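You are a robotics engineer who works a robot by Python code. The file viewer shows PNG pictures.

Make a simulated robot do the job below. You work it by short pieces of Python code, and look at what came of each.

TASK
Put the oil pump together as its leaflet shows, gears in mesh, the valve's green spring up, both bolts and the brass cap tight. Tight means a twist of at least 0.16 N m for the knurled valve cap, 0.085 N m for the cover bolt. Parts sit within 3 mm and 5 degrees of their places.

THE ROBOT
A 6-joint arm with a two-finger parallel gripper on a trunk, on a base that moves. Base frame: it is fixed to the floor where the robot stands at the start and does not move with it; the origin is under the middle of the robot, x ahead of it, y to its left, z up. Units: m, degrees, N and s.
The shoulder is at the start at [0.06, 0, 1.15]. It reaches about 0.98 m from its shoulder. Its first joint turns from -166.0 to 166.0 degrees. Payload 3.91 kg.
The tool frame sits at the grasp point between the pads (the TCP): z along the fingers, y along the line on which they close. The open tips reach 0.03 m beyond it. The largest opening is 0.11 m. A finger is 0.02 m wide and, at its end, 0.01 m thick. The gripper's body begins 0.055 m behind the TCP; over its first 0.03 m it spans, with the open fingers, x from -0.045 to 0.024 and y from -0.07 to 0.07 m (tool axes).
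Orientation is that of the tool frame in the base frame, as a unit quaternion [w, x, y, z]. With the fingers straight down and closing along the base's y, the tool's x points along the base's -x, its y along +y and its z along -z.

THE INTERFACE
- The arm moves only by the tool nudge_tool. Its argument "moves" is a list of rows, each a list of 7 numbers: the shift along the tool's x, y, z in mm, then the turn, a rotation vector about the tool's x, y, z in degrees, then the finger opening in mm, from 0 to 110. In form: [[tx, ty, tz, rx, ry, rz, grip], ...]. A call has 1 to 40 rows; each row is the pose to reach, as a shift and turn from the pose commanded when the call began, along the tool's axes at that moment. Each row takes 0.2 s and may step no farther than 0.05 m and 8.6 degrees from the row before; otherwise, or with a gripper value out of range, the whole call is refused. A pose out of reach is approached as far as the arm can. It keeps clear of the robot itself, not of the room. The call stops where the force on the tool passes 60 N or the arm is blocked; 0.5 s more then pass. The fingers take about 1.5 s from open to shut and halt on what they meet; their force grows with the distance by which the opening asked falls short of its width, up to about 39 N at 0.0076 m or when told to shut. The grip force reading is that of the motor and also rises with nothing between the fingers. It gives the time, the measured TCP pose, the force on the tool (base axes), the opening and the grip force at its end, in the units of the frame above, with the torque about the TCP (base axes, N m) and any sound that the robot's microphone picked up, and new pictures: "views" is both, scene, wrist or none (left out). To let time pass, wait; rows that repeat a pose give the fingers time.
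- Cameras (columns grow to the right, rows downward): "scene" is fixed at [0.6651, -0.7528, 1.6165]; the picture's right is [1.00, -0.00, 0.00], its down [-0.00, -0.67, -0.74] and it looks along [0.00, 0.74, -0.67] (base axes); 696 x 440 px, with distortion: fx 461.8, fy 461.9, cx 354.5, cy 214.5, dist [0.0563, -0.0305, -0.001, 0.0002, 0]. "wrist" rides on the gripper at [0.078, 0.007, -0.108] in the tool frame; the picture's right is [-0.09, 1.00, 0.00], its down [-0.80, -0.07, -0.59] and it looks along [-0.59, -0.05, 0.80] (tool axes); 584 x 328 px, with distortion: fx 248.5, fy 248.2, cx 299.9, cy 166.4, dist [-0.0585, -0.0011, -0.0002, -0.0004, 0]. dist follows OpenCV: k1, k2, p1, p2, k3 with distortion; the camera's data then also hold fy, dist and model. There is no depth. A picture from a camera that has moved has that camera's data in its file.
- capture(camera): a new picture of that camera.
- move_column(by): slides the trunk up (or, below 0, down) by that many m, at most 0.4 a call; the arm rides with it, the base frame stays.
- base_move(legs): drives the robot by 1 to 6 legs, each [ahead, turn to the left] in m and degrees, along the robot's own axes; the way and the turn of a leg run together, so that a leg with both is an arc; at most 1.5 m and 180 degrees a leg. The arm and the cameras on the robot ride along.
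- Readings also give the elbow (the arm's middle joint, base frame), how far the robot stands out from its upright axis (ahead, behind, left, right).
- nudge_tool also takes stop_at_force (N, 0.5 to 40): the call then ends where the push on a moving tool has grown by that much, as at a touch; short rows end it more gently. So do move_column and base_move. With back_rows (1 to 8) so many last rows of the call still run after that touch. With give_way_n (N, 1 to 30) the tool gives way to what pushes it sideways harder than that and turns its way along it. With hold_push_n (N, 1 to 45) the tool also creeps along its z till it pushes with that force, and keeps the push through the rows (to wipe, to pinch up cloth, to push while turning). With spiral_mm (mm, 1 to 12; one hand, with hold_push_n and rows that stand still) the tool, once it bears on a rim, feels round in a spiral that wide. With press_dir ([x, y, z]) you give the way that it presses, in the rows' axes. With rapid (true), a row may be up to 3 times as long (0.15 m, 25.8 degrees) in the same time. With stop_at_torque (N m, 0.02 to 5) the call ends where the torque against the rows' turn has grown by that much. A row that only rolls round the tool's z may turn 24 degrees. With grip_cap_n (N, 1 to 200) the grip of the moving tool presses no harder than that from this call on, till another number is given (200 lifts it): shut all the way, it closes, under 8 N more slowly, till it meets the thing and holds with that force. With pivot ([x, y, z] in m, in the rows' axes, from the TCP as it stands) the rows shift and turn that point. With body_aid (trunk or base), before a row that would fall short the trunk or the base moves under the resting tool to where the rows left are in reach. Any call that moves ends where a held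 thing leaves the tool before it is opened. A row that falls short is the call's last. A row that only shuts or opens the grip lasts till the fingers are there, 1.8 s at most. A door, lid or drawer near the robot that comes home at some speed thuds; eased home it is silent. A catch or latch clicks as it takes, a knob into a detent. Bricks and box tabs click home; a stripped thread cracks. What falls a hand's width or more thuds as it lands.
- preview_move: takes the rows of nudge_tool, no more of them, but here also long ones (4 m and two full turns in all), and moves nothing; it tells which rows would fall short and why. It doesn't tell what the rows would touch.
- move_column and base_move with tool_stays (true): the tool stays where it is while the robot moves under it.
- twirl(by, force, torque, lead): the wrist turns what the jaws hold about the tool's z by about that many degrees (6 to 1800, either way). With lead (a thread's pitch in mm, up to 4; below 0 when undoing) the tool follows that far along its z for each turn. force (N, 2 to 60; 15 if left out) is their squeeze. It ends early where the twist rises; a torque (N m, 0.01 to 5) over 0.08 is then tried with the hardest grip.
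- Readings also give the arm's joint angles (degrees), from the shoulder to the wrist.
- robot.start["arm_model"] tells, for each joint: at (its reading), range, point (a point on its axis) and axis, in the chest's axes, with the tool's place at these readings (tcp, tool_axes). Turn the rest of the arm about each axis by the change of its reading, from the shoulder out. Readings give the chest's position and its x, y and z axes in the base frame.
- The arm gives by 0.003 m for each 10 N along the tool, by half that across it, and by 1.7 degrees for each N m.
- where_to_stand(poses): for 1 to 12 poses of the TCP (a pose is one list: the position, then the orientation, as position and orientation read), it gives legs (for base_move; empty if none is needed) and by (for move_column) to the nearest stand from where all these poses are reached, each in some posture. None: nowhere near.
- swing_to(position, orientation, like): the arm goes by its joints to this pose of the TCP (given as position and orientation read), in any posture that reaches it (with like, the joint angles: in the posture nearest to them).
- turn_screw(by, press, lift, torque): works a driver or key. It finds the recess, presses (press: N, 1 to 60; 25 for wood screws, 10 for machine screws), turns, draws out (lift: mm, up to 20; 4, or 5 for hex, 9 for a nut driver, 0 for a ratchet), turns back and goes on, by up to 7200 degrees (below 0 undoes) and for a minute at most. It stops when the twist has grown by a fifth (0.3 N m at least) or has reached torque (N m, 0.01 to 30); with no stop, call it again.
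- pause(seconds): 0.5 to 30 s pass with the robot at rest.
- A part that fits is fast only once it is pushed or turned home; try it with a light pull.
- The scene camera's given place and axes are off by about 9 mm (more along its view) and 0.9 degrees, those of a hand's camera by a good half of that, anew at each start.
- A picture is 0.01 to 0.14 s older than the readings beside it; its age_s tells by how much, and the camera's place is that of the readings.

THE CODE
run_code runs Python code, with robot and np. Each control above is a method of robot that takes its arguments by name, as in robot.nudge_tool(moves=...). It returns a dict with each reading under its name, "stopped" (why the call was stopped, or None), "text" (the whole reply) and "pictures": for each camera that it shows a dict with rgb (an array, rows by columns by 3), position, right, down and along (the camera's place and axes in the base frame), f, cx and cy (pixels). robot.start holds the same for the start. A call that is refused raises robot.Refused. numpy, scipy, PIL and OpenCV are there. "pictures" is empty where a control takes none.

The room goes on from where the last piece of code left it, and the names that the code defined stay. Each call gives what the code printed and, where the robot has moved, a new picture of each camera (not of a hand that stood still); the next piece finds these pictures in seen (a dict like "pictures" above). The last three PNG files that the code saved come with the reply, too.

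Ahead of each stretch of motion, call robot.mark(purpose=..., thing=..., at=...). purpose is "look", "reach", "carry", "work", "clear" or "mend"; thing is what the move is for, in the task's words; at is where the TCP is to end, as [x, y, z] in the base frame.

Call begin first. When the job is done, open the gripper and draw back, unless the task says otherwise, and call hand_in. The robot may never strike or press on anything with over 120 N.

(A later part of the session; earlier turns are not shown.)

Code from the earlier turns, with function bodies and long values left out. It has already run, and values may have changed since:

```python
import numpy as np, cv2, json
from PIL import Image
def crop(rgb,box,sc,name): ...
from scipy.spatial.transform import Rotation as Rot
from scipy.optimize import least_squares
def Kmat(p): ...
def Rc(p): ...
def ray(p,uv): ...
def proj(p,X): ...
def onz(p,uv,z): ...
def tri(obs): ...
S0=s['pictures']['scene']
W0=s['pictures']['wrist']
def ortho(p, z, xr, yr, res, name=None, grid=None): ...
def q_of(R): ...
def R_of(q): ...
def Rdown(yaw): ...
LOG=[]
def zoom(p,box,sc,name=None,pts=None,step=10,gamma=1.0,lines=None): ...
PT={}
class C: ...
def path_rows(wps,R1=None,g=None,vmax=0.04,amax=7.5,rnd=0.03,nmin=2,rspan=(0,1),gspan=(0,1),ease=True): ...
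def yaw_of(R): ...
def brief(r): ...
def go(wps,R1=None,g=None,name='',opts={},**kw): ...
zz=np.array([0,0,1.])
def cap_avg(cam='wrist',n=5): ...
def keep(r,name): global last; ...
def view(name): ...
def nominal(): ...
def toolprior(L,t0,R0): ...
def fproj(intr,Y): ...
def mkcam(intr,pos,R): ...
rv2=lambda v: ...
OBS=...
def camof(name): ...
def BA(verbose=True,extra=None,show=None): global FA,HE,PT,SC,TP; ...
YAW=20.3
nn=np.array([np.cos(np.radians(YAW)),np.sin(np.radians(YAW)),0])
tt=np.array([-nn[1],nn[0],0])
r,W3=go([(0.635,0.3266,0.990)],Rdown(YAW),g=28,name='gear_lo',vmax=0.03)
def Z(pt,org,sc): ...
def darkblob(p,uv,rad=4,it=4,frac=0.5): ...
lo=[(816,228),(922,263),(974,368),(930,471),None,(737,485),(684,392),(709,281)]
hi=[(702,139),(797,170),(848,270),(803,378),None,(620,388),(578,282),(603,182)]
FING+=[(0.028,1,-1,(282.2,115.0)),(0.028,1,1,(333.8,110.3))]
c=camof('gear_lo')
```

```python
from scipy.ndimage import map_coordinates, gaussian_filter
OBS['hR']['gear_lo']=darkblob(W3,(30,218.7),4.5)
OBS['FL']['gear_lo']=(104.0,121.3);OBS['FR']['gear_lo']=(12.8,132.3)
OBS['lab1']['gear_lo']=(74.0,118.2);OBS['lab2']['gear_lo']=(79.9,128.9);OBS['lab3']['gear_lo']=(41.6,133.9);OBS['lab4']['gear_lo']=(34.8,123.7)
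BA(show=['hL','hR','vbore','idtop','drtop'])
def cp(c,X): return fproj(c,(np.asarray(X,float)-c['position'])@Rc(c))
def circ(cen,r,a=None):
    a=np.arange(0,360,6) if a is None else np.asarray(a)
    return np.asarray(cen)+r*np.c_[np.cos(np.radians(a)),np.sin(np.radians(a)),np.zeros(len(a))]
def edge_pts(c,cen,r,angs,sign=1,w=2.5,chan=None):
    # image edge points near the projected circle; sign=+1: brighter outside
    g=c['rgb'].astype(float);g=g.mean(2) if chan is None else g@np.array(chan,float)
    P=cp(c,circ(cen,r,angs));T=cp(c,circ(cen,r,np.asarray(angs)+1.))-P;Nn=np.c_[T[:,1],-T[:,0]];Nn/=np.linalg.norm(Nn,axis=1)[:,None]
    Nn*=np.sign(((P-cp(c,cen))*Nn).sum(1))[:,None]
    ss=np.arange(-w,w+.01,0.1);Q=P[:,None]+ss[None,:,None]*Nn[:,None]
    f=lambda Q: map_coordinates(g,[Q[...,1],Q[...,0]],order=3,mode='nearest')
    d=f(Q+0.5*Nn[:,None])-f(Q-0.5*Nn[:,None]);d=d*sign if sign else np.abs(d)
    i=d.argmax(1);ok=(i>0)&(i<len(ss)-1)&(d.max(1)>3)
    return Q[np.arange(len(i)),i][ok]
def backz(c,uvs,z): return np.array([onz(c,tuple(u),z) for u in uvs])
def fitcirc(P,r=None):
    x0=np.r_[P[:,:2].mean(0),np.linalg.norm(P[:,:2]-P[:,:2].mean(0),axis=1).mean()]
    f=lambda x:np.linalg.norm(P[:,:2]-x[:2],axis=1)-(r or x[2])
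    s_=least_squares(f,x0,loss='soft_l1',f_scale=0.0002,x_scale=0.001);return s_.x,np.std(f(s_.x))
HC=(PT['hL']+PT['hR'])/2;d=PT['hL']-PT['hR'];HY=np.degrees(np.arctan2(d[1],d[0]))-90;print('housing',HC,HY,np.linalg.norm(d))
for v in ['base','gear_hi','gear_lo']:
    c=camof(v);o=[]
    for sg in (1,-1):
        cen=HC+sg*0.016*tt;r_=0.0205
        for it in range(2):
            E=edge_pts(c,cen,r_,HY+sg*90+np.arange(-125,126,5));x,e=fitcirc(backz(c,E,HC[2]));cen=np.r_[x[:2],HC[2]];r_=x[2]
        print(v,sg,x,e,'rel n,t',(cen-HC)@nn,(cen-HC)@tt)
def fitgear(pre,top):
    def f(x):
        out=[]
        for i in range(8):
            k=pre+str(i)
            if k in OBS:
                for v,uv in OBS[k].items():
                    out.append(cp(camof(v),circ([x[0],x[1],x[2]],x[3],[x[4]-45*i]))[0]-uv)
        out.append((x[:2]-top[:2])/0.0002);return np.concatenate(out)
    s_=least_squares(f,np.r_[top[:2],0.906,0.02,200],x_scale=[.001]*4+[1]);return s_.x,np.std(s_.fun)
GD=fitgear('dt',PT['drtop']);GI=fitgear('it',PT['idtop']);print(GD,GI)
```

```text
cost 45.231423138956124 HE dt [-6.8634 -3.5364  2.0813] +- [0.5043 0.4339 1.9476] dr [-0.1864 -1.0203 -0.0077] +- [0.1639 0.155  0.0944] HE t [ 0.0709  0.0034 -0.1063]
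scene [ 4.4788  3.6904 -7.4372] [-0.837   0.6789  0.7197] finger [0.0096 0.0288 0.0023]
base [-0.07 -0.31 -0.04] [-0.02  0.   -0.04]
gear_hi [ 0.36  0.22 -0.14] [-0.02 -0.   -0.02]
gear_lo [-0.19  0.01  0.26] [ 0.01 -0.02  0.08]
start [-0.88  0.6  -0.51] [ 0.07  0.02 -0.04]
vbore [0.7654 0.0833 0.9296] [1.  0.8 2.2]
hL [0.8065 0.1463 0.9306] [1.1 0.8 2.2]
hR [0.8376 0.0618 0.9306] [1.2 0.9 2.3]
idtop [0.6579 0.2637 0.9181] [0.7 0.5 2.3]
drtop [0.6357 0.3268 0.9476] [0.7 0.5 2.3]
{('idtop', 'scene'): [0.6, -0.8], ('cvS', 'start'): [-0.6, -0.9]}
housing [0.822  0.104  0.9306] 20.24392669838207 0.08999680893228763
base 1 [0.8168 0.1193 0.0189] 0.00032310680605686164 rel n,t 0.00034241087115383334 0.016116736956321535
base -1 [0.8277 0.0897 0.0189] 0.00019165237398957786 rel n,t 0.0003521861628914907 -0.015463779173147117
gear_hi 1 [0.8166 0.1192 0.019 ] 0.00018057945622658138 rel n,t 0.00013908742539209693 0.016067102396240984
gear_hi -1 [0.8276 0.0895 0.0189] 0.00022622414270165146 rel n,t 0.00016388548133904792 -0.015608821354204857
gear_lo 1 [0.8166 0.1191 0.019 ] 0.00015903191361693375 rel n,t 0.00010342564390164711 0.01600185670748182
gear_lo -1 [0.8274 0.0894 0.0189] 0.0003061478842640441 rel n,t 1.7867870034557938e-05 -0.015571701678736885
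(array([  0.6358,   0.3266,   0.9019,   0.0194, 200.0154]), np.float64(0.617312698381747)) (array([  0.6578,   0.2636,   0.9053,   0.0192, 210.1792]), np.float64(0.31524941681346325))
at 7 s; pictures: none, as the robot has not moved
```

```python
for v in ['gear_hi','gear_lo']: print(v,TP[v][0]-view(v)['cmd'],Rot.from_matrix(TP[v][1]@view(v)['cmdR'].T).as_rotvec(degrees=True))
off=TP['gear_lo'][0]-view('gear_lo')['cmd']
tgt=np.r_[PT['drtop'][:2],0.9535]-off
r,_=go([tgt],g=20,name='gear_at',vmax=0.015)
def grip(g,name='',**opts):
    r=robot.nudge_tool(moves=[[0,0,0,0,0,0,g]],**opts);C.g=g;brief(r);w=keep(r,name);LOG[-1]['cmd']=C.p.copy();LOG[-1]['cmdR']=C.R.copy();return r,w
r,w=grip(0,'gear_grip')
a=zoom(view('gear_at')['pic'],(250,50,370,190),6);b=zoom(w,(250,50,370,190),6)
Image.fromarray(np.hstack([a,b])).save('a.png')
```

```text
gear_hi [ 0.0002 -0.0001 -0.0007] [-0.0868 -0.1694 -0.1722]
gear_lo [ 0.0012 -0.     -0.0009] [0.1299 0.0997 0.1089]
t 8.2 stopped None pos [0.6353, 0.3268, 0.9545] cmd [0.6345 0.3268 0.9544] yaw 20.5 z-axis [-0.0043  0.0013 -1.    ] F [-0.2, 0.2, 0.1] M [0.0, 0.0, -0.01] w 0.0208 gf 0.1 q [-46.7, 31.9, 0.0, 120.5, 0.4, 27.6, 25.9] 
t 8.9 stopped None pos [0.6353, 0.3269, 0.9543] cmd [0.6345 0.3268 0.9544] yaw 20.5 z-axis [-0.0039 -0.0007 -1.    ] F [0.8, 0.0, -0.6] M [-0.03, 0.01, -0.04] w 0.0118 gf 39.0 q [-46.7, 31.9, 0.0, 120.5, 0.4, 27.7, 26.0]
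at 9 s; pictures: scene, wrist, a.png
```

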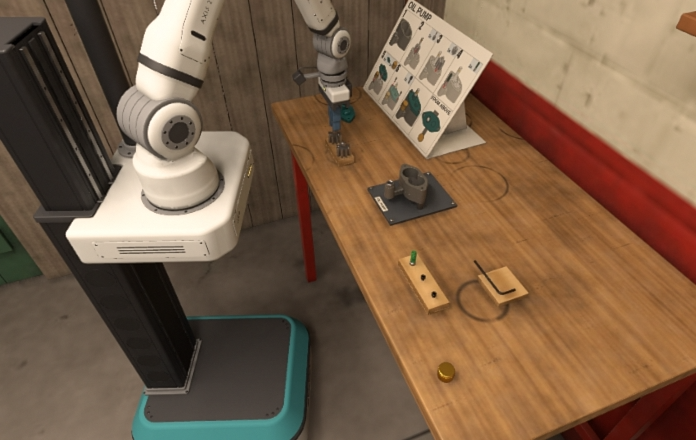

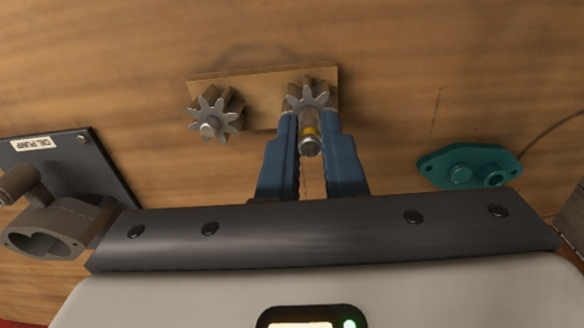

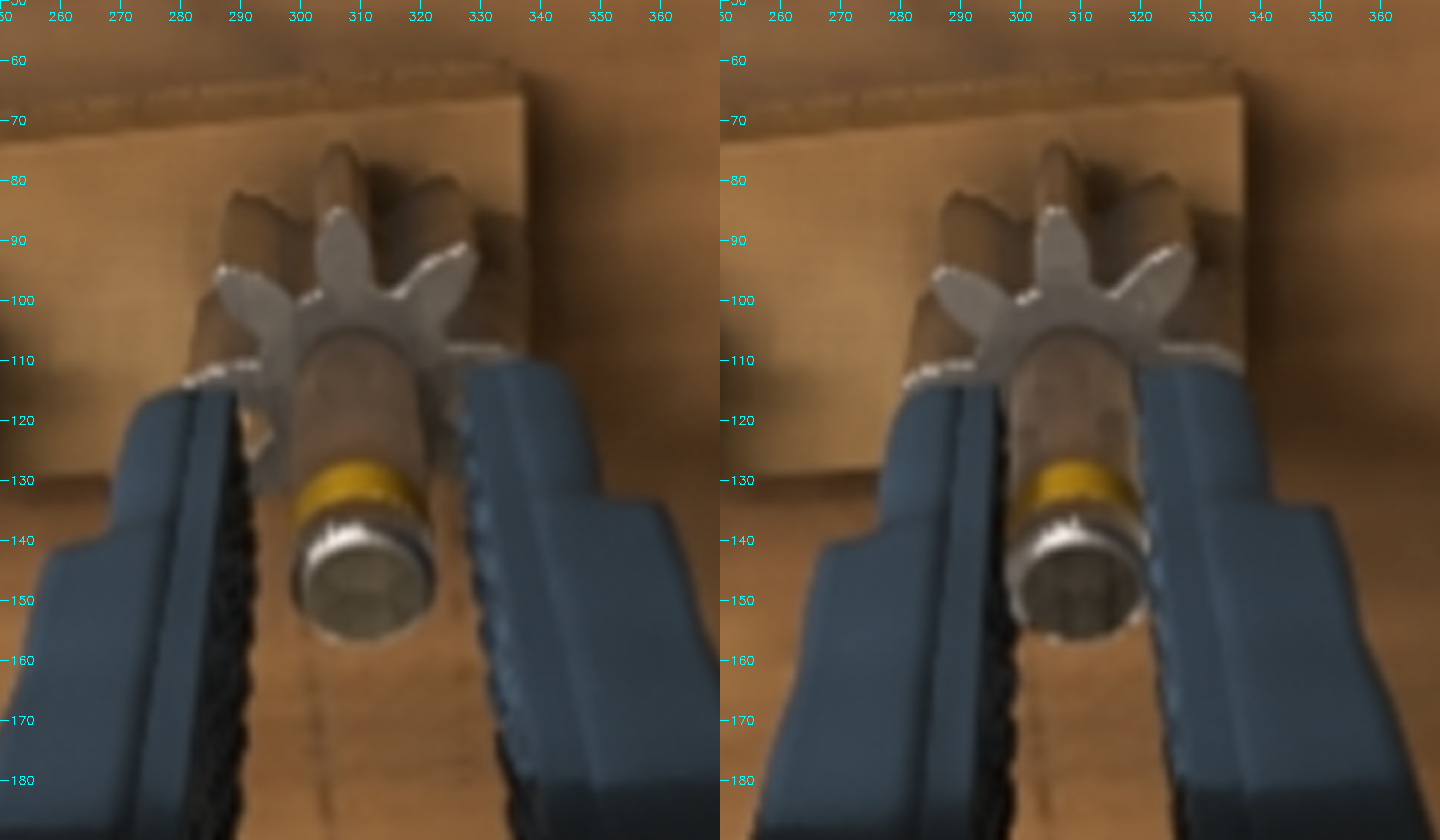

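```python
c=camof('gear_grip')
x,e=fitcirc(backz(c,edge_pts(c,PT['drtop'],0.0052,np.arange(0,360,10),sign=1,w=2),PT['drtop'][2]));print(x,e)
GT=c['tR'].T@(np.r_[x[:2],PT['drtop'][2]]-c['tp']);print('shaft top in tool',GT)
PL=HC+0.0158*tt+0.0001*nn;PR=HC-0.0158*tt+0.0001*nn
robot.mark(purpose='carry',thing='drive gear',at=[float(PL[0]),float(PL[1]),0.979])
p0=C.p.copy()
r,_=go([p0+[0,0,0.095],np.r_[PL[:2],1.05],np.r_[PL[:2],1.028]],name='gear_over',rnd=[0.055,0.02],vmax=0.04)
w=LOG[-1]['pic'];c=camof('gear_over')
zoom(w,(200,20,400,170),7,'a.png',pts=np.r_[cp(c,circ(PL,0.019)),cp(c,circ(PR,0.019)),cp(c,[PT['hL'],PT['hR'],PT['vbore']])])
sc_=cap_avg('scene');zoom(sc_,(370,110,460,220),9,'b.png')
```

```text
[0.6367 0.3271 0.0052] 0.0003029662020671369
shaft top in tool [-0.0013 -0.      0.0068]
t 11.9 stopped None pos [0.8159, 0.1196, 1.0277] cmd [0.8166 0.1189 1.028 ] yaw 20.5 z-axis [-0.0039 -0.0007 -1.    ] F [-0.1, 0.7, -2.8] M [0.01, 0.03, -0.01] w 0.0117 gf 38.9 q [-13.7, 28.9, 0.0, 108.9, 0.2, 42.4, -6.9]
at 12 s; pictures: scene, wrist, a.png, b.png
```

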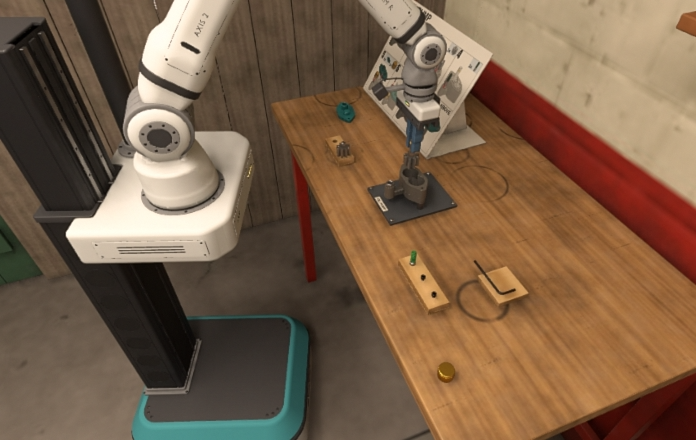

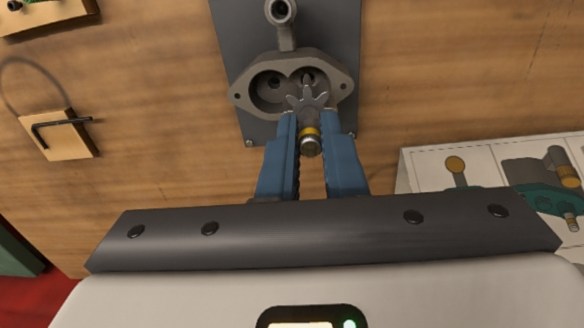

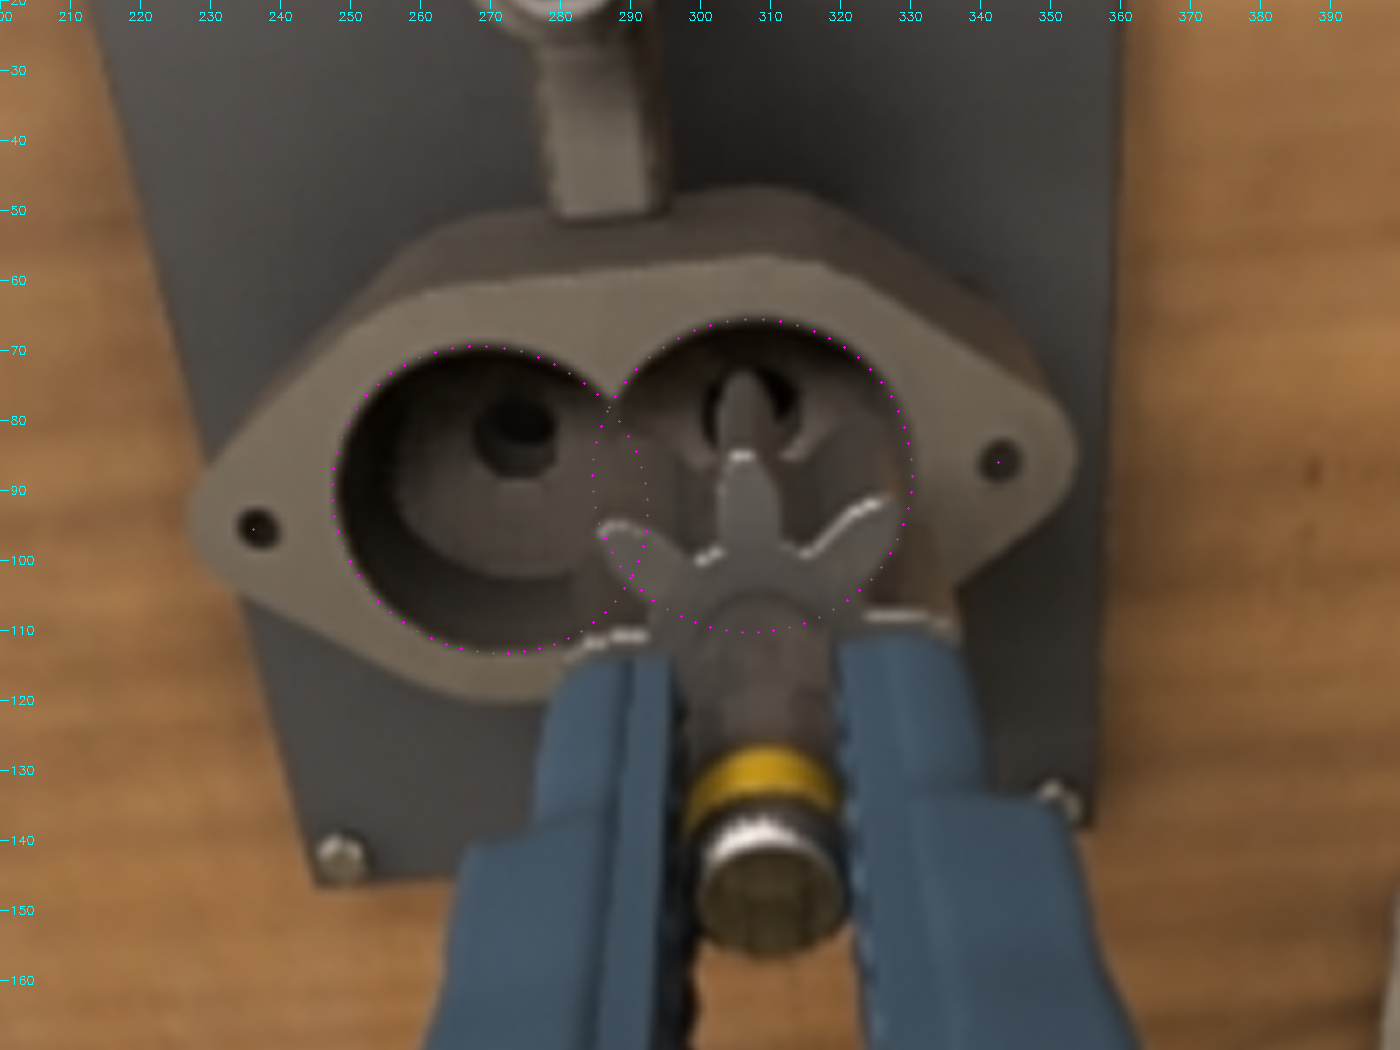

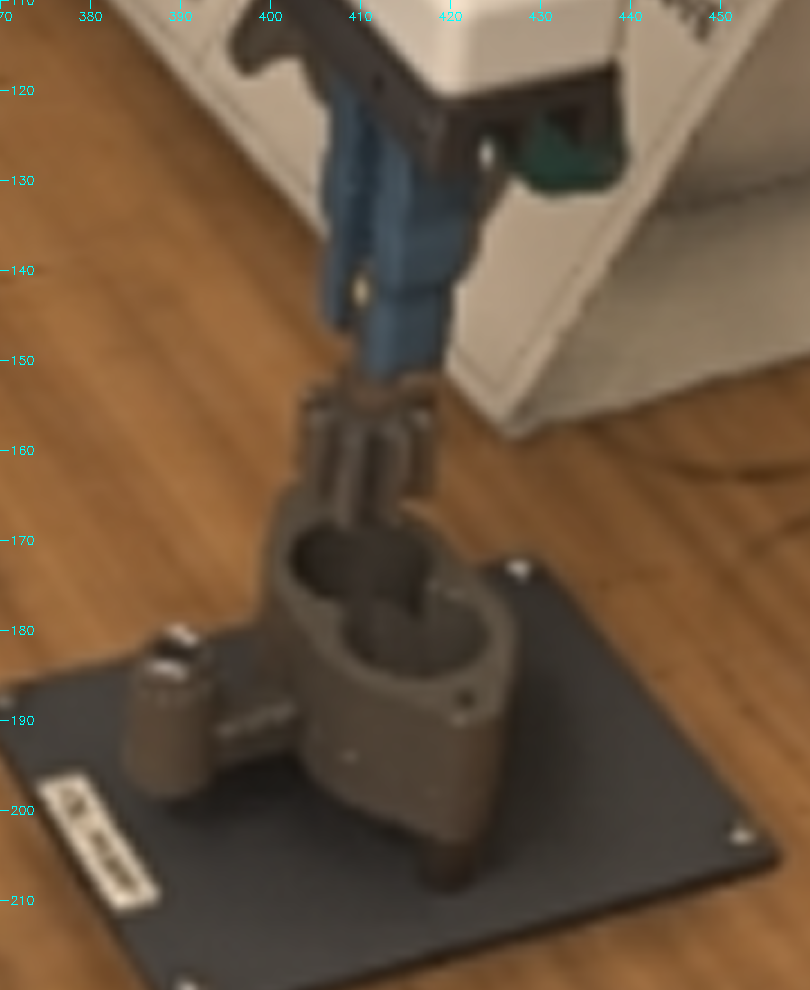

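```python
w=view('gear_over')['pic'];c=camof('gear_over')
for k,rad in [('hL',5),('hR',5),('vbore',8.5)]:
    uv=darkblob(w,cp(c,PT[k]),rad);print(k,cp(c,PT[k]),np.array(uv));OBS[k]['gear_over']=uv
OBS['BR']['gear_over']=Z((341,860),(200,20),7);OBS['BL']['gear_over']=Z((1057,805),(200,20),7)
FING+=[(0.0118,1,-1,Z((668,657),(200,20),7)),(0.0118,1,1,Z((839,641),(200,20),7))]
for k in [k for k in OBS if k[:2]=='dt']: OBS.pop(k)
BA(show=['hL','hR','vbore','idtop','drtop','cvL','cvR'])
def housing():
    global HC,HY,PL,PR,nn,tt
    HC=(PT['hL']+PT['hR'])/2;d=PT['hL']-PT['hR'];HY=np.degrees(np.arctan2(d[1],d[0]))-90
    nn=np.array([np.cos(np.radians(HY)),np.sin(np.radians(HY)),0]);tt=np.array([-nn[1],nn[0],0])
    PL=HC+0.0158*tt;PR=HC-0.0158*tt;print('housing',HC,HY,np.linalg.norm(d))
housing()
c=camof('gear_over');print('tp-cmd',c['tp']-view('gear_over')['cmd'])
for cen in (PL,PR):
    sg=1 if cen is PL else -1
    angs=HY+(np.arange(90,235,5) if sg==1 else np.arange(130,380,5))
    x,e=fitcirc(backz(c,edge_pts(c,cen,0.019,angs),HC[2]));print(x,e,(np.r_[x[:2],HC[2]]-HC)@np.c_[nn,tt])
def toolcam(pic): return mkcam(pic,HE[0],HE[1])
tc=toolcam(w)
for zt in (0.047,0.049,0.051):
    P=backz(tc,[Z((742,451),(200,20),7),Z((601,527),(200,20),7),Z((890,499),(200,20),7)],zt);print(zt,P[:,:2].tolist(),'centre',(P[0,0]-0.019,(P[1,0]+P[2,0])/2-0.019*0.7071,(P[1,1]+P[2,1])/2,P[0,1]),'r',np.linalg.norm(P[1]-P[2])/2**.5)
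print('front tooth bottom',onz(tc,Z((742,370),(200,20),7),0.073))
print('shaft top',onz(tc,Z((770,903),(200,20),7),0.0068))
print('pocket in tool',c['tR'].T@(PL-c['tp']),'tool z',c['tR'][:,2])
```

```text
hL [342.5721  85.9775] [342.8459  86.0544]
hR [236.1505  95.5003] [236.8909  95.5019]
vbore [278.6207   8.2789] [280.6394   7.6601]
cost 48.95767174340996 HE dt [-6.5309 -3.3706  2.0914] +- [0.4395 0.3599 1.9207] dr [-0.1957 -1.0095 -0.0616] +- [0.1435 0.1261 0.0877] HE t [ 0.0711  0.0033 -0.1064]
scene [ 3.6531  4.5283 -6.355 ] [-0.8734  0.7128  0.6454] finger [0.0096 0.0289 0.0024]
base [-0.1  -0.14 -0.12] [-0.04  0.   -0.05]
gear_hi [ 0.36  0.22 -0.12] [-0.01 -0.02 -0.03]
gear_lo [-0.22  0.08  0.42] [ 0.01 -0.03  0.07]
gear_over [ 0.04 -0.24 -0.06] [0.   0.02 0.01]
start [-0.7   0.61 -0.64] [ 0.08  0.02 -0.04]
vbore [0.7647 0.0843 0.9305] [0.6 0.5 2.1]
hL [0.8064 0.1464 0.9309] [0.7 0.5 2.1]
hR [0.8373 0.0624 0.9311] [0.8 0.6 2.2]
idtop [0.6576 0.2639 0.9186] [0.6 0.5 2.2]
drtop [0.6354 0.3268 0.948 ] [0.6 0.5 2.2]
cvR [0.6733 0.4577 0.8718] [0.9 1.3 2.7]
cvL [0.6544 0.5458 0.8718] [1.  1.9 2.8]
{('idtop', 'scene'): [0.6, -0.8], ('drtop', 'scene'): [0.6, -0.2], ('cvS', 'start'): [-0.7, -0.9]}
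housing [0.8218 0.1044 0.931 ] 20.166815444223403 0.08955494056758063
tp-cmd [ 0.0001  0.0001 -0.    ]
[0.8165 0.119  0.0192] 8.075259534119563e-05 [0.0001 0.0156]
[0.8273 0.0896 0.0191] 9.585290445301687e-05 [ 0.     -0.0157]
0.047 [[0.02048243496376151, -4.9810616090608176e-05], [0.01470912220104973, -0.013424600712849746], [0.014906762533791883, 0.012848740533033816]] centre (np.float64(0.0014824349637615093), np.float64(0.0013730423674208087), np.float64(-0.00028793008990796523), np.float64(-4.9810616090608176e-05)) r 0.01857858339491702
0.049 [[0.019822590352668396, -9.383289910478093e-05], [0.013973999288954375, -0.01364301705974498], [0.014174216656593103, 0.012972902628002412]] centre (np.float64(0.000822590352668396), np.float64(0.000639207972773741), np.float64(-0.0003350572158712841), np.float64(-9.383289910478093e-05)) r 0.018820829788015768
0.051 [[0.019162745741575275, -0.00013785518211895326], [0.013238876376859013, -0.013861433406640214], [0.013441670779394309, 0.01309706472297101]] centre (np.float64(0.00016274574157527574), np.float64(-9.462642187333704e-05), np.float64(-0.0003821843418346021), np.float64(-0.00013785518211895326)) r 0.019063076181114517
front tooth bottom [0.0202 0.0001 0.073 ]
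shaft top [-0.0015  0.      0.0068]
pocket in tool [-0.0001  0.0002  0.097 ] tool z [-0.0036 -0.0005 -1.    ]
at 12 s; pictures: none, as the robot has not moved
```

```python
p=C.p+[0.0002,0.0003,0]
r,w=go([p-[0,0,0.012],np.r_[p[:2],0.976]],name='gear_in',vmax=0.008,ease=False,opts=dict(stop_at_force=5))
c=camof('gear_in')
zoom(w,(190,20,400,170),7,'a.png',pts=np.r_[cp(c,circ(PL,0.019)),cp(c,circ(PR,0.019)),cp(c,[PT['hL'],PT['hR'],PT['vbore']])])
```

```text
time: 13.9
position: [0.8181, 0.1186, 1.0002]
orientation: [-0.002, -0.178, 0.984, 0.001]
force: [-0.6, -0.3, -2.2]
moment: [0.01, 0.01, 0.02]
gripper_width: 0.0117
grip_force: 39.2
joint angles: [-13.6, 31.8, 0.0, 109.3, 0.2, 39.1, -6.9]
elbow: [0.564, 0.0583, 1.4701]
joints allow a turn about the tool's z of: [180.0, -160.0]
trunk travel left (down, up): [-0.575, 0.035]
robot x, y, heading: [0.2655, 0.0008, 0.1]
stands out: [0.605, 0.26, 0.263, 0.263]
chest position: [0.268, -0.0003, 1.1495]
chest axes: [[1.0, 0.0004, -0.0004], [-0.0004, 1.0, -0.0001], [0.0004, 0.0001, 1.0]]
stopped in row 5: the force on the tool changed by as much as was asked; the commanded pose now lies on the row's line, as far along as the tool got
t 13.9 stopped stopped in row 5: the force on the tool changed by as much as was asked; the commanded pose now lies on the row's line, as far along as the tool got pos [0.8181, 0.1186, 1.0002] cmd [0.8181 0.1186 1.0002] yaw 20.5 z-axis [-0.0043  0.0013 -1.    ] F [-0.6, -0.3, -2.2] M [0.01, 0.01, 0.02] w 0.0117 gf 39.2 q [-13.6, 31.8, 0.0, 109.3, 0.2, 39.1, -6.9]
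at 14 s; pictures: scene, wrist, a.png
```

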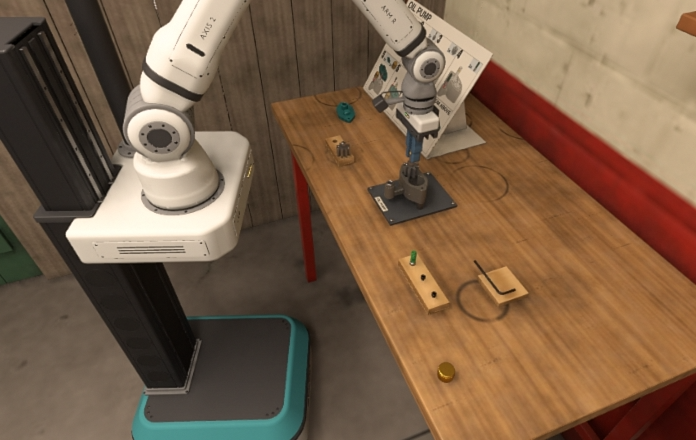

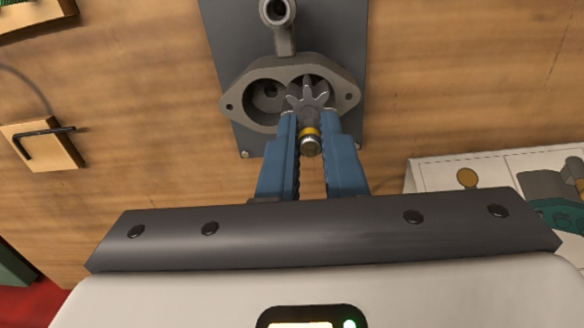

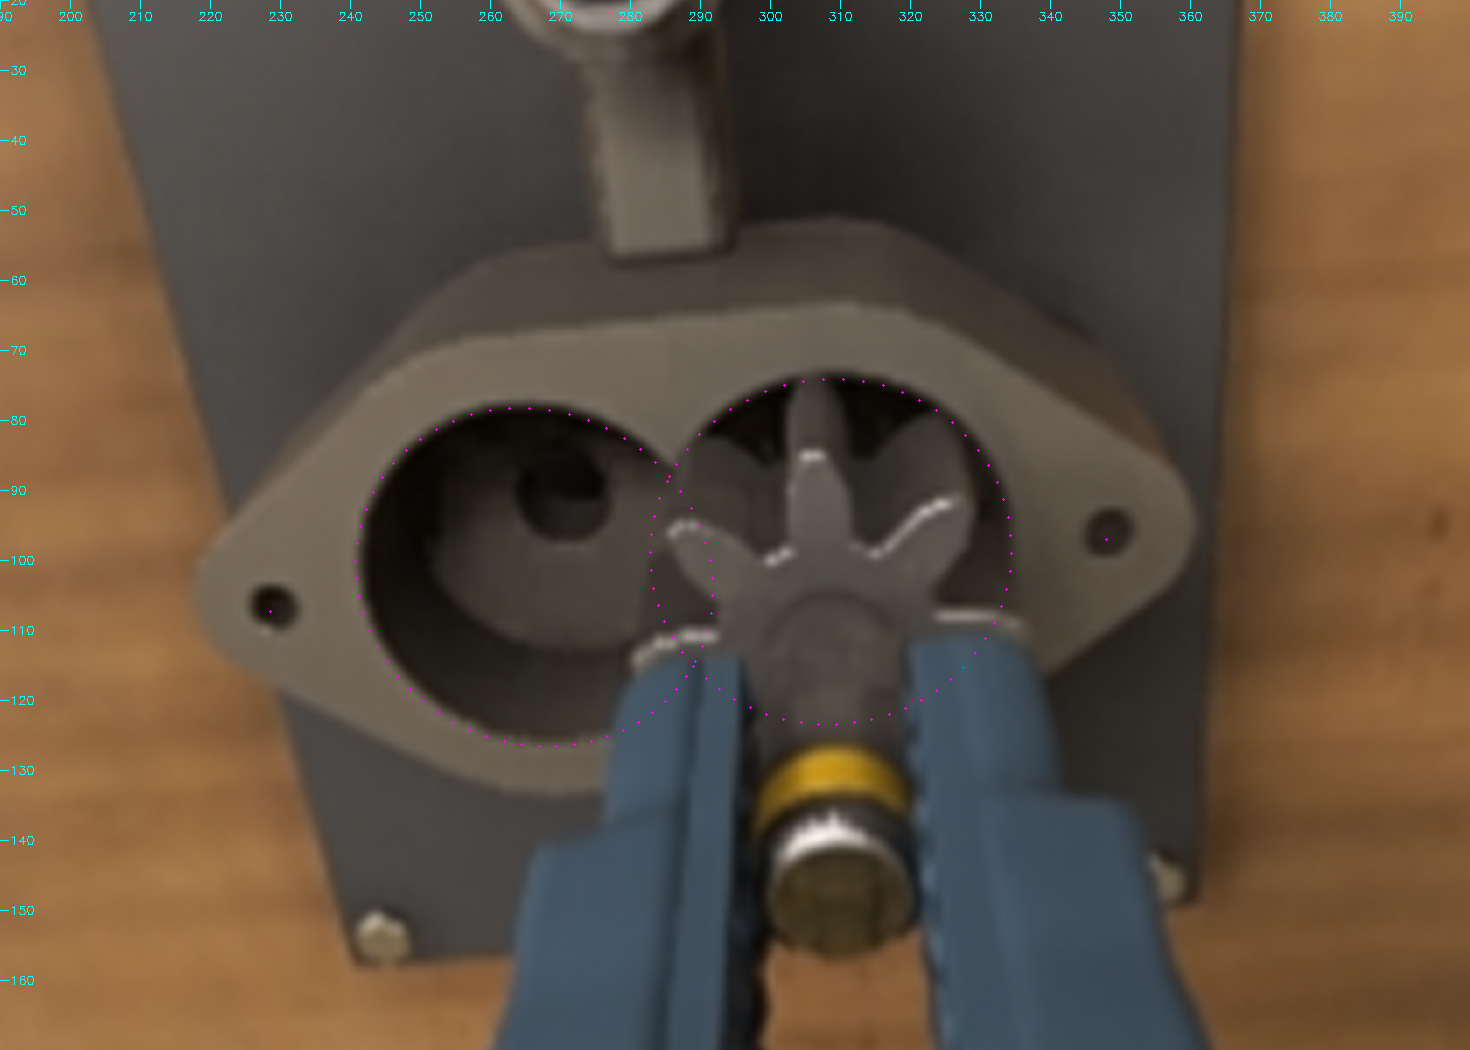

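```python
def go(wps,R1=None,g=None,name='',opts={},**kw):
    rows,p,R,g1=path_rows(wps,R1,g,**kw)
    p0,R0,g0=C.p.copy(),C.R.copy(),C.g
    r=robot.nudge_tool(moves=rows,**opts)
    if r['stopped']:
        A=np.r_[np.zeros((1,7)),np.array(rows)];A[0,6]=g0
        u=np.linspace(0,len(A)-1,200*len(A));B=np.array([np.interp(u,np.arange(len(A)),A[:,k]) for k in range(7)]).T
        m=R0.T@(np.array(r['position'])-p0)*1000;mr=Rot.from_matrix(R0.T@R_of(r['orientation'])).as_rotvec(degrees=True)
        i=(np.linalg.norm(B[:,:3]-m,axis=1)**2+np.linalg.norm(B[:,3:6]-mr,axis=1)**2).argmin()
        C.p=p0+R0@B[i,:3]/1000;C.R=R0@Rot.from_rotvec(B[i,3:6],degrees=True).as_matrix()
    elif 'hold_push_n' in opts or 'give_way_n' in opts:
        C.p=np.array(r['position']);C.R=R;print(r['text'])
    else: C.p,C.R=p,R
    C.g=g1
    brief(r);w=keep(r,name);LOG[-1]['cmd']=C.p.copy();LOG[-1]['cmdR']=C.R.copy()
    return r,w
C.p=np.r_[p[:2],1.0002]
r,w=go([np.r_[p[:2],0.975]],name='gear_in2',vmax=0.005,ease=False,opts=dict(stop_at_force=9))
c=camof('gear_in2')
zoom(w,(190,20,400,170),7,'a.png',pts=np.r_[cp(c,circ(PL,0.019)),cp(c,circ(PR,0.019)),cp(c,[PT['hL'],PT['hR'],PT['vbore']])])
```

```text
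t 15.4 stopped None pos [0.8166, 0.1194, 0.9747] cmd [0.8168 0.1192 0.975 ] yaw 20.5 z-axis [-0.0027  0.0036 -1.    ] F [-0.8, 1.6, 1.8] M [0.07, 0.06, -0.04] w 0.0117 gf 39.1 q [-13.6, 34.3, 0.0, 109.8, 0.5, 35.9, -7.2]
at 15 s; pictures: scene, wrist, a.png
```

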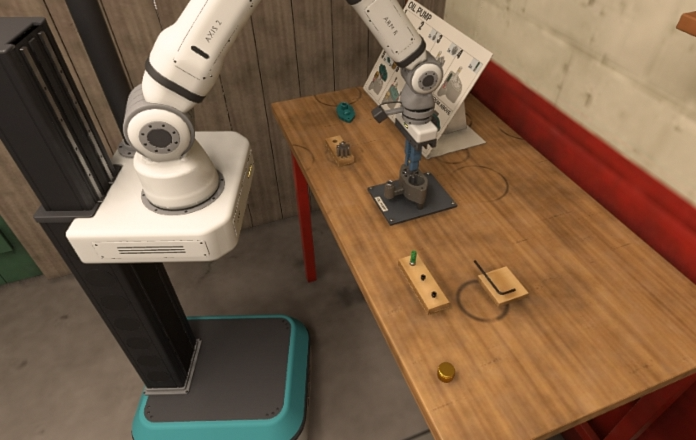

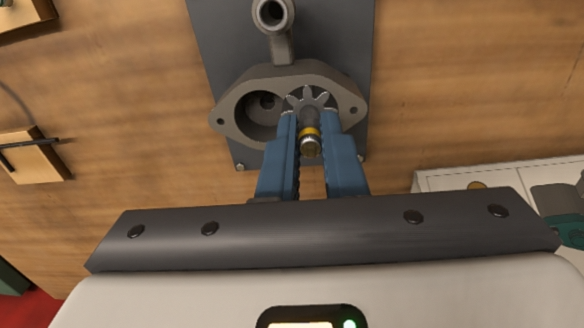

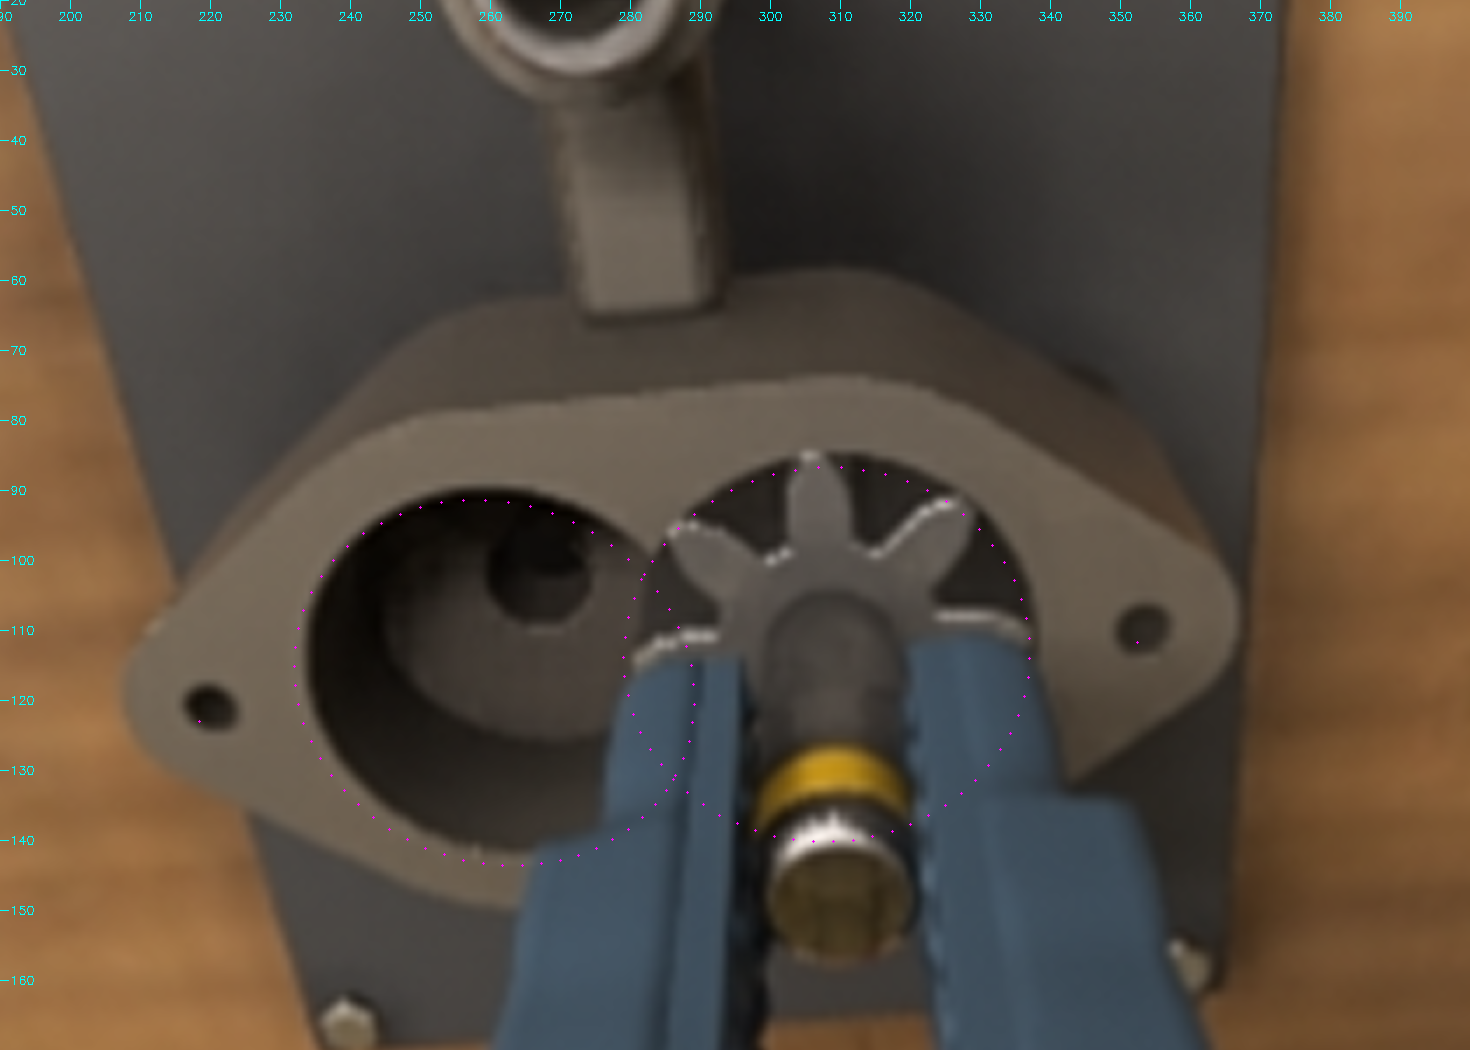

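```python
for v,pts in {'gear_in':dict(hL=(1108,532),hR=(274,607),BR=(383,940)),'gear_in2':dict(hL=(1143,629),hR=(211,707),BR=(350,1028))}.items():
    for k,pt in pts.items():
        uv=Z(pt,(190,20),7)
        OBS[k][v]=darkblob(view(v)['pic'],uv,6) if k[0]=='h' else uv
def ringcentre(v,cen,r,angs=np.arange(0,360,10),sign=1,w=2.5,n=3,chan=None):
    c=camof(v);cen=np.array(cen)
    for _ in range(n):
        x,e=fitcirc(backz(c,edge_pts(c,cen,r,angs,sign,w,chan),cen[2]));cen=np.r_[x[:2],cen[2]];r=x[2]
    return tuple(cp(c,cen)),cen,r,e
for v in ['base','gear_hi','gear_lo','gear_over','gear_in','gear_in2']:
    o=ringcentre(v,PT['vbore'],0.0052,np.arange(0,360,10) if v in('base','gear_hi','gear_lo') else HY+np.arange(-120,121,10),w=2);print(v,np.array(o[0]),o[1:]);OBS['vbore'][v]=o[0]
c=camof('gear_grip');w=view('gear_grip')['pic']
for k,rad in [('cvR',5),('cvL',5)]: OBS[k]['gear_grip']=darkblob(w,cp(c,PT[k]),rad)
a=zoom(w,(170,65,270,155),9,pts=cp(c,[PT['idtop']]));b=zoom(w,(0,180,100,270),9,pts=cp(c,[PT['hL'],PT['hR']]))
Image.fromarray(np.hstack([a,b])).save('a.png')
BA(show=['hL','hR','vbore','idtop','drtop','cvL','cvR','blk1']);housing()
for v in TP:
    if 'cmd' in view(v): print(v,(TP[v][0]-view(v)['cmd'])*1e3,Rot.from_matrix(TP[v][1]@view(v)['cmdR'].T).as_rotvec(degrees=True))
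```

```text
base [281.6773 106.0991] (array([0.7655, 0.0839, 0.9305]), np.float64(0.005704196021764582), np.float64(0.00019055354646503763))
gear_hi [ 86.081  132.8443] (array([0.7651, 0.0841, 0.9305]), np.float64(0.00605544496016932), np.float64(0.00025274577374082886))
gear_lo [ 24.1848 173.6539] (array([0.7648, 0.0844, 0.9305]), np.float64(0.005823012606296144), np.float64(0.00031631718024266773))
gear_over [281.9479   7.7925] (array([0.7644, 0.0854, 0.9305]), np.float64(0.004420128213487003), np.float64(0.00035442173900647857))
gear_in [275.6958   9.1591] (array([0.7652, 0.0837, 0.9305]), np.float64(0.006443927219407443), np.float64(0.0001657980533878523))
Traceback (most recent call last):
  File "code21", line 12, in <module>
    o=ringcentre(v,PT['vbore'],0.0052,np.arange(0,360,10) if v in('base','gear_hi','gear_lo') else HY+np.arange(-120,121,10),w=2);print(v,np.array(o[0]),o[1:]);OBS['vbore'][v]=o[0]
  File "code21", line 9, in ringcentre
    x,e=fitcirc(backz(c,edge_pts(c,cen,r,angs,sign,w,chan),cen[2]));cen=np.r_[x[:2],cen[2]];r=x[2]
        ~~~~~~~^^^^^^^^^^^^^^^^^^^^^^^^^^^^^^^^^^^^^^^^^^^^^^^^^^^^
  File "code15", line 23, in fitcirc
    x0=np.r_[P[:,:2].mean(0),np.linalg.norm(P[:,:2]-P[:,:2].mean(0),axis=1).mean()]
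             ~^^^^^^
IndexError: too many indices for array: array is 1-dimensional, but 2 were indexed
at 15 s; pictures: none, as the robot has not moved
```

```python
ims=[zoom(view(v)['pic'],(245,-5,305,45),9,pts=cp(camof(v),circ(PT['vbore'],0.0058,np.arange(0,360,20)))) for v in ['gear_over','gear_in','gear_in2']]
Image.fromarray(np.hstack(ims)).save('b.png')
c=camof('gear_grip');w=view('gear_grip')['pic']
for k,rad in [('cvR',5),('cvL',5)]: OBS[k]['gear_grip']=darkblob(w,cp(c,PT[k]),rad)
a=zoom(w,(170,65,270,155),9,pts=cp(c,[PT['idtop']]));b=zoom(w,(0,180,100,270),9,pts=cp(c,[PT['hL'],PT['hR']]))
Image.fromarray(np.hstack([a,b])).save('a.png')
```

```text
at 15 s; pictures: b.png, a.png
```

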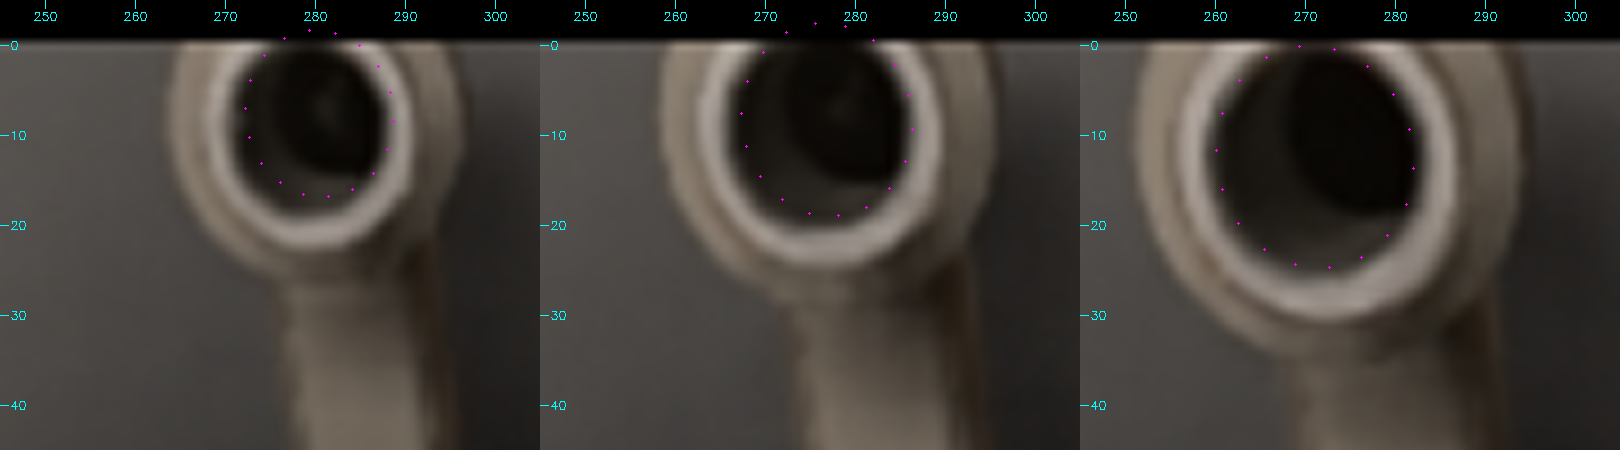

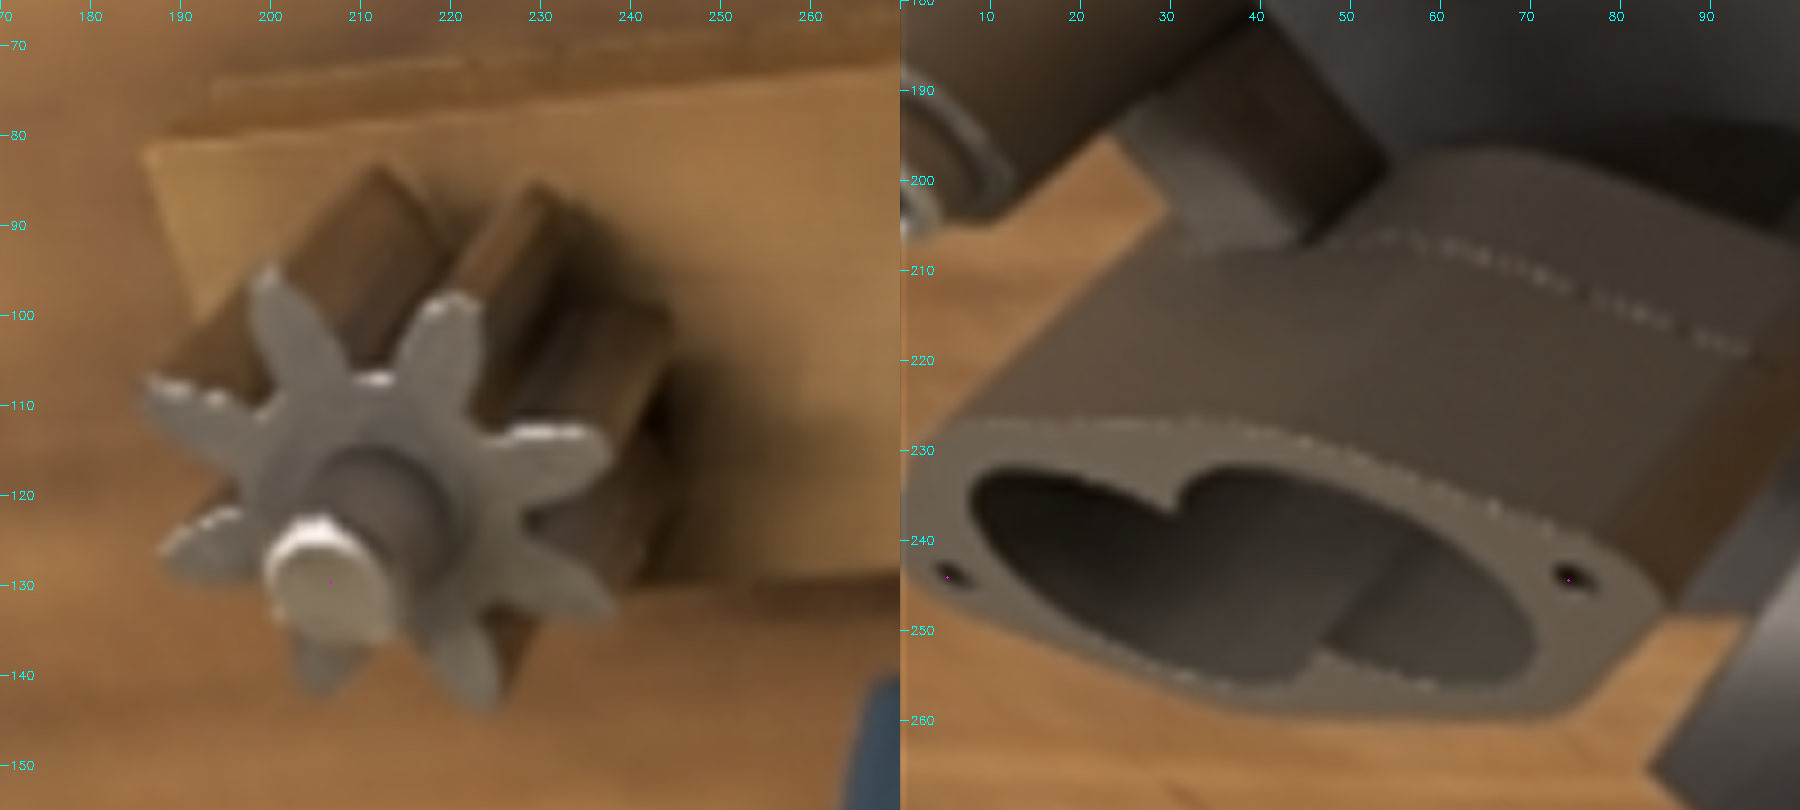

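```python
for v in ['gear_over','gear_in','gear_in2']:
    c=camof(v);cen=onz(c,{'gear_over':(279.6,8.7),'gear_in':(275.8,9.3),'gear_in2':(271.3,12.5)}[v],PT['vbore'][2])
    o=ringcentre(v,cen,0.0063,HY+np.arange(-130,131,10),w=1.6);print(v,np.array(o[0]),o[1:]);OBS['vbore'][v]=o[0]
OBS['hL']['gear_grip']=darkblob(w,(74.8,244.2),4.5);OBS['hR']['gear_grip']=darkblob(w,(5.7,243.8),4)
OBS['idtop']['gear_grip']=Z((331,590),(170,65),9);OBS['blk1']['gear_grip']=Z((141,149),(170,65),9)
for i,pt in enumerate([(266,263),(467,293),(610,450),(612,610),(488,713),(318,695),(158,556),(140,386)]): OBS['it%d'%i]['gear_grip']=Z(pt,(170,65),9)
BA(show=['hL','hR','vbore','idtop','drtop','cvL','cvR','blk1']);housing()
for v in TP:
    if 'cmd' in view(v): print(v,(TP[v][0]-view(v)['cmd'])*1e3,Rot.from_matrix(TP[v][1]@view(v)['cmdR'].T).as_rotvec(degrees=True))
GI=fitgear('it',PT['idtop']);print(GI,np.mean([PT['it%d'%i] for i in range(8)],0))
c=camof('gear_in2');print('pocket in tool',c['tR'].T@(PL-c['tp']))
print((PT['vbore']-HC)@np.c_[nn,tt,zz])
```

```text
gear_over [279.0191   9.3033] (array([0.7659, 0.0835, 0.9305]), np.float64(0.00634954440596988), np.float64(0.00011014768060766102))
gear_in [275.7297   9.2262] (array([0.7653, 0.0837, 0.9305]), np.float64(0.0064087246802085026), np.float64(0.0001576604606510608))
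gear_in2 [270.8746  12.6777] (array([0.7647, 0.0842, 0.9305]), np.float64(0.006456306889566806), np.float64(0.00012600022356275048))
cost 58.69460161473949 HE dt [-6.5618 -3.6482  1.9652] +- [0.3977 0.3052 1.9323] dr [-0.1293 -0.9605 -0.012 ] +- [0.1208 0.1052 0.0774] HE t [ 0.0709  0.0032 -0.1066]
scene [ 4.4098  3.4224 -9.847 ] [-0.7141  0.6669  0.639 ] finger [0.0096 0.0288 0.0024]
base [-0.04 -0.2  -0.24] [-0.02  0.   -0.07]
gear_grip [-0.18 -0.1  -0.09] [ 0.01 -0.04  0.02]
gear_hi [ 0.37  0.29 -0.17] [-0.04 -0.01 -0.05]
gear_in [ 0.1   0.03 -0.  ] [0.   0.01 0.04]
gear_in2 [ 0.5  -0.3   0.48] [0.02 0.   0.01]
gear_lo [-0.29  0.18  0.44] [-0.02 -0.    0.06]
gear_over [-0.36  0.02 -0.26] [-0.02  0.02  0.01]
start [-0.62  0.58 -0.6 ] [ 0.08  0.02 -0.04]
vbore [0.7653 0.0838 0.9296] [0.5 0.3 2.1]
hL [0.806  0.1466 0.9304] [0.5 0.3 2. ]
hR [0.8368 0.0626 0.9305] [0.6 0.4 2.1]
idtop [0.6573 0.264  0.9192] [0.5 0.4 2.1]
drtop [0.6352 0.3269 0.9482] [0.5 0.4 2.1]
cvR [0.6729 0.4579 0.8719] [0.8 1.1 2.5]
cvL [0.6541 0.546  0.872 ] [0.8 1.6 2.5]
blk1 [0.6438 0.2363 0.8821] [0.5 0.4 2.2]
{('idtop', 'scene'): [0.6, -1.1], ('drtop', 'scene'): [0.6, -0.2], ('cvS', 'start'): [-0.7, -0.9]}
housing [0.8214 0.1046 0.9304] 20.170921278464093 0.08944927242724324
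gear_grip [ 0.7569 -0.2933 -0.1732] [0.0448 0.1791 0.1889]
gear_hi [ 0.0774 -0.0255 -0.8033] [-0.0964 -0.1594 -0.1326]
gear_in [ 0.0005  0.6689 -0.0918] [0.0531 0.3058 0.1869]
gear_in2 [0.8368 0.2867 0.6872] [0.1673 0.1135 0.1469]
gear_lo [ 0.9706  0.0965 -0.8512] [0.1202 0.1365 0.148 ]
gear_over [-0.3302  0.3377 -0.2727] [-0.0053  0.2056  0.1713]
(array([  0.6573,   0.2639,   0.906 ,   0.0192, 209.9534]), np.float64(0.4118147977897148)) [0.657  0.2638 0.9062]
pocket in tool [0.0016 0.0004 0.0453]
[-0.0598 -0.0002 -0.0008]
at 15 s; pictures: none, as the robot has not moved
```

```python
for v in ['scene','start','base']:
    OBS['drtop'].pop(v,None);OBS['idtop'].pop(v,None)
OBS.pop('drtop')
robot.mark(purpose='clear',thing='drive gear',at=[float(C.p[0]),float(C.p[1]),1.02])
r,w=grip(24,'gear_rel')
ID=np.array([0.657,0.2638,0.9062])
robot.mark(purpose='reach',thing='idler gear',at=[0.657,0.2638,0.937])
p0=C.p.copy();off=np.array([0.0005,0,-0.0005])
r,w=go([np.r_[p0[:2],1.035],np.r_[ID[:2]-off[:2],1.01],np.r_[ID[:2]-off[:2],0.96]],Rdown(7.3),g=24,name='id_lo',rnd=[0.025,0.04],rspan=(0.2,0.9))
c=camof('id_lo')
a=zoom(view('gear_rel')['pic'],(250,50,370,170),6);b=zoom(w,(250,50,370,170),6,pts=cp(c,[PT['idtop']]+[PT['it%d'%i] for i in range(8)]))
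Image.fromarray(np.hstack([a,b])).save('a.png')
```

```text
t 16.4 stopped None pos [0.817, 0.1196, 0.9745] cmd [0.8168 0.1192 0.975 ] yaw 20.5 z-axis [-0.0043  0.0013 -1.    ] F [-0.9, -0.8, 0.1] M [0.01, -0.02, -0.02] w 0.0238 gf 0.0 q [-13.6, 34.5, 0.0, 109.7, 0.3, 36.1, -7.0] 
t 19.1 stopped None pos [0.6559, 0.2625, 0.9612] cmd [0.6565 0.2638 0.96  ] yaw 7.2 z-axis [ 0.0061 -0.0016 -1.    ] F [-0.3, 0.7, -0.4] M [-0.01, 0.0, 0.01] w 0.0238 gf 0.1 q [-38.8, 28.7, 0.0, 125.5, -0.5, 25.7, 32.0]
at 19 s; pictures: scene, wrist, a.png
```

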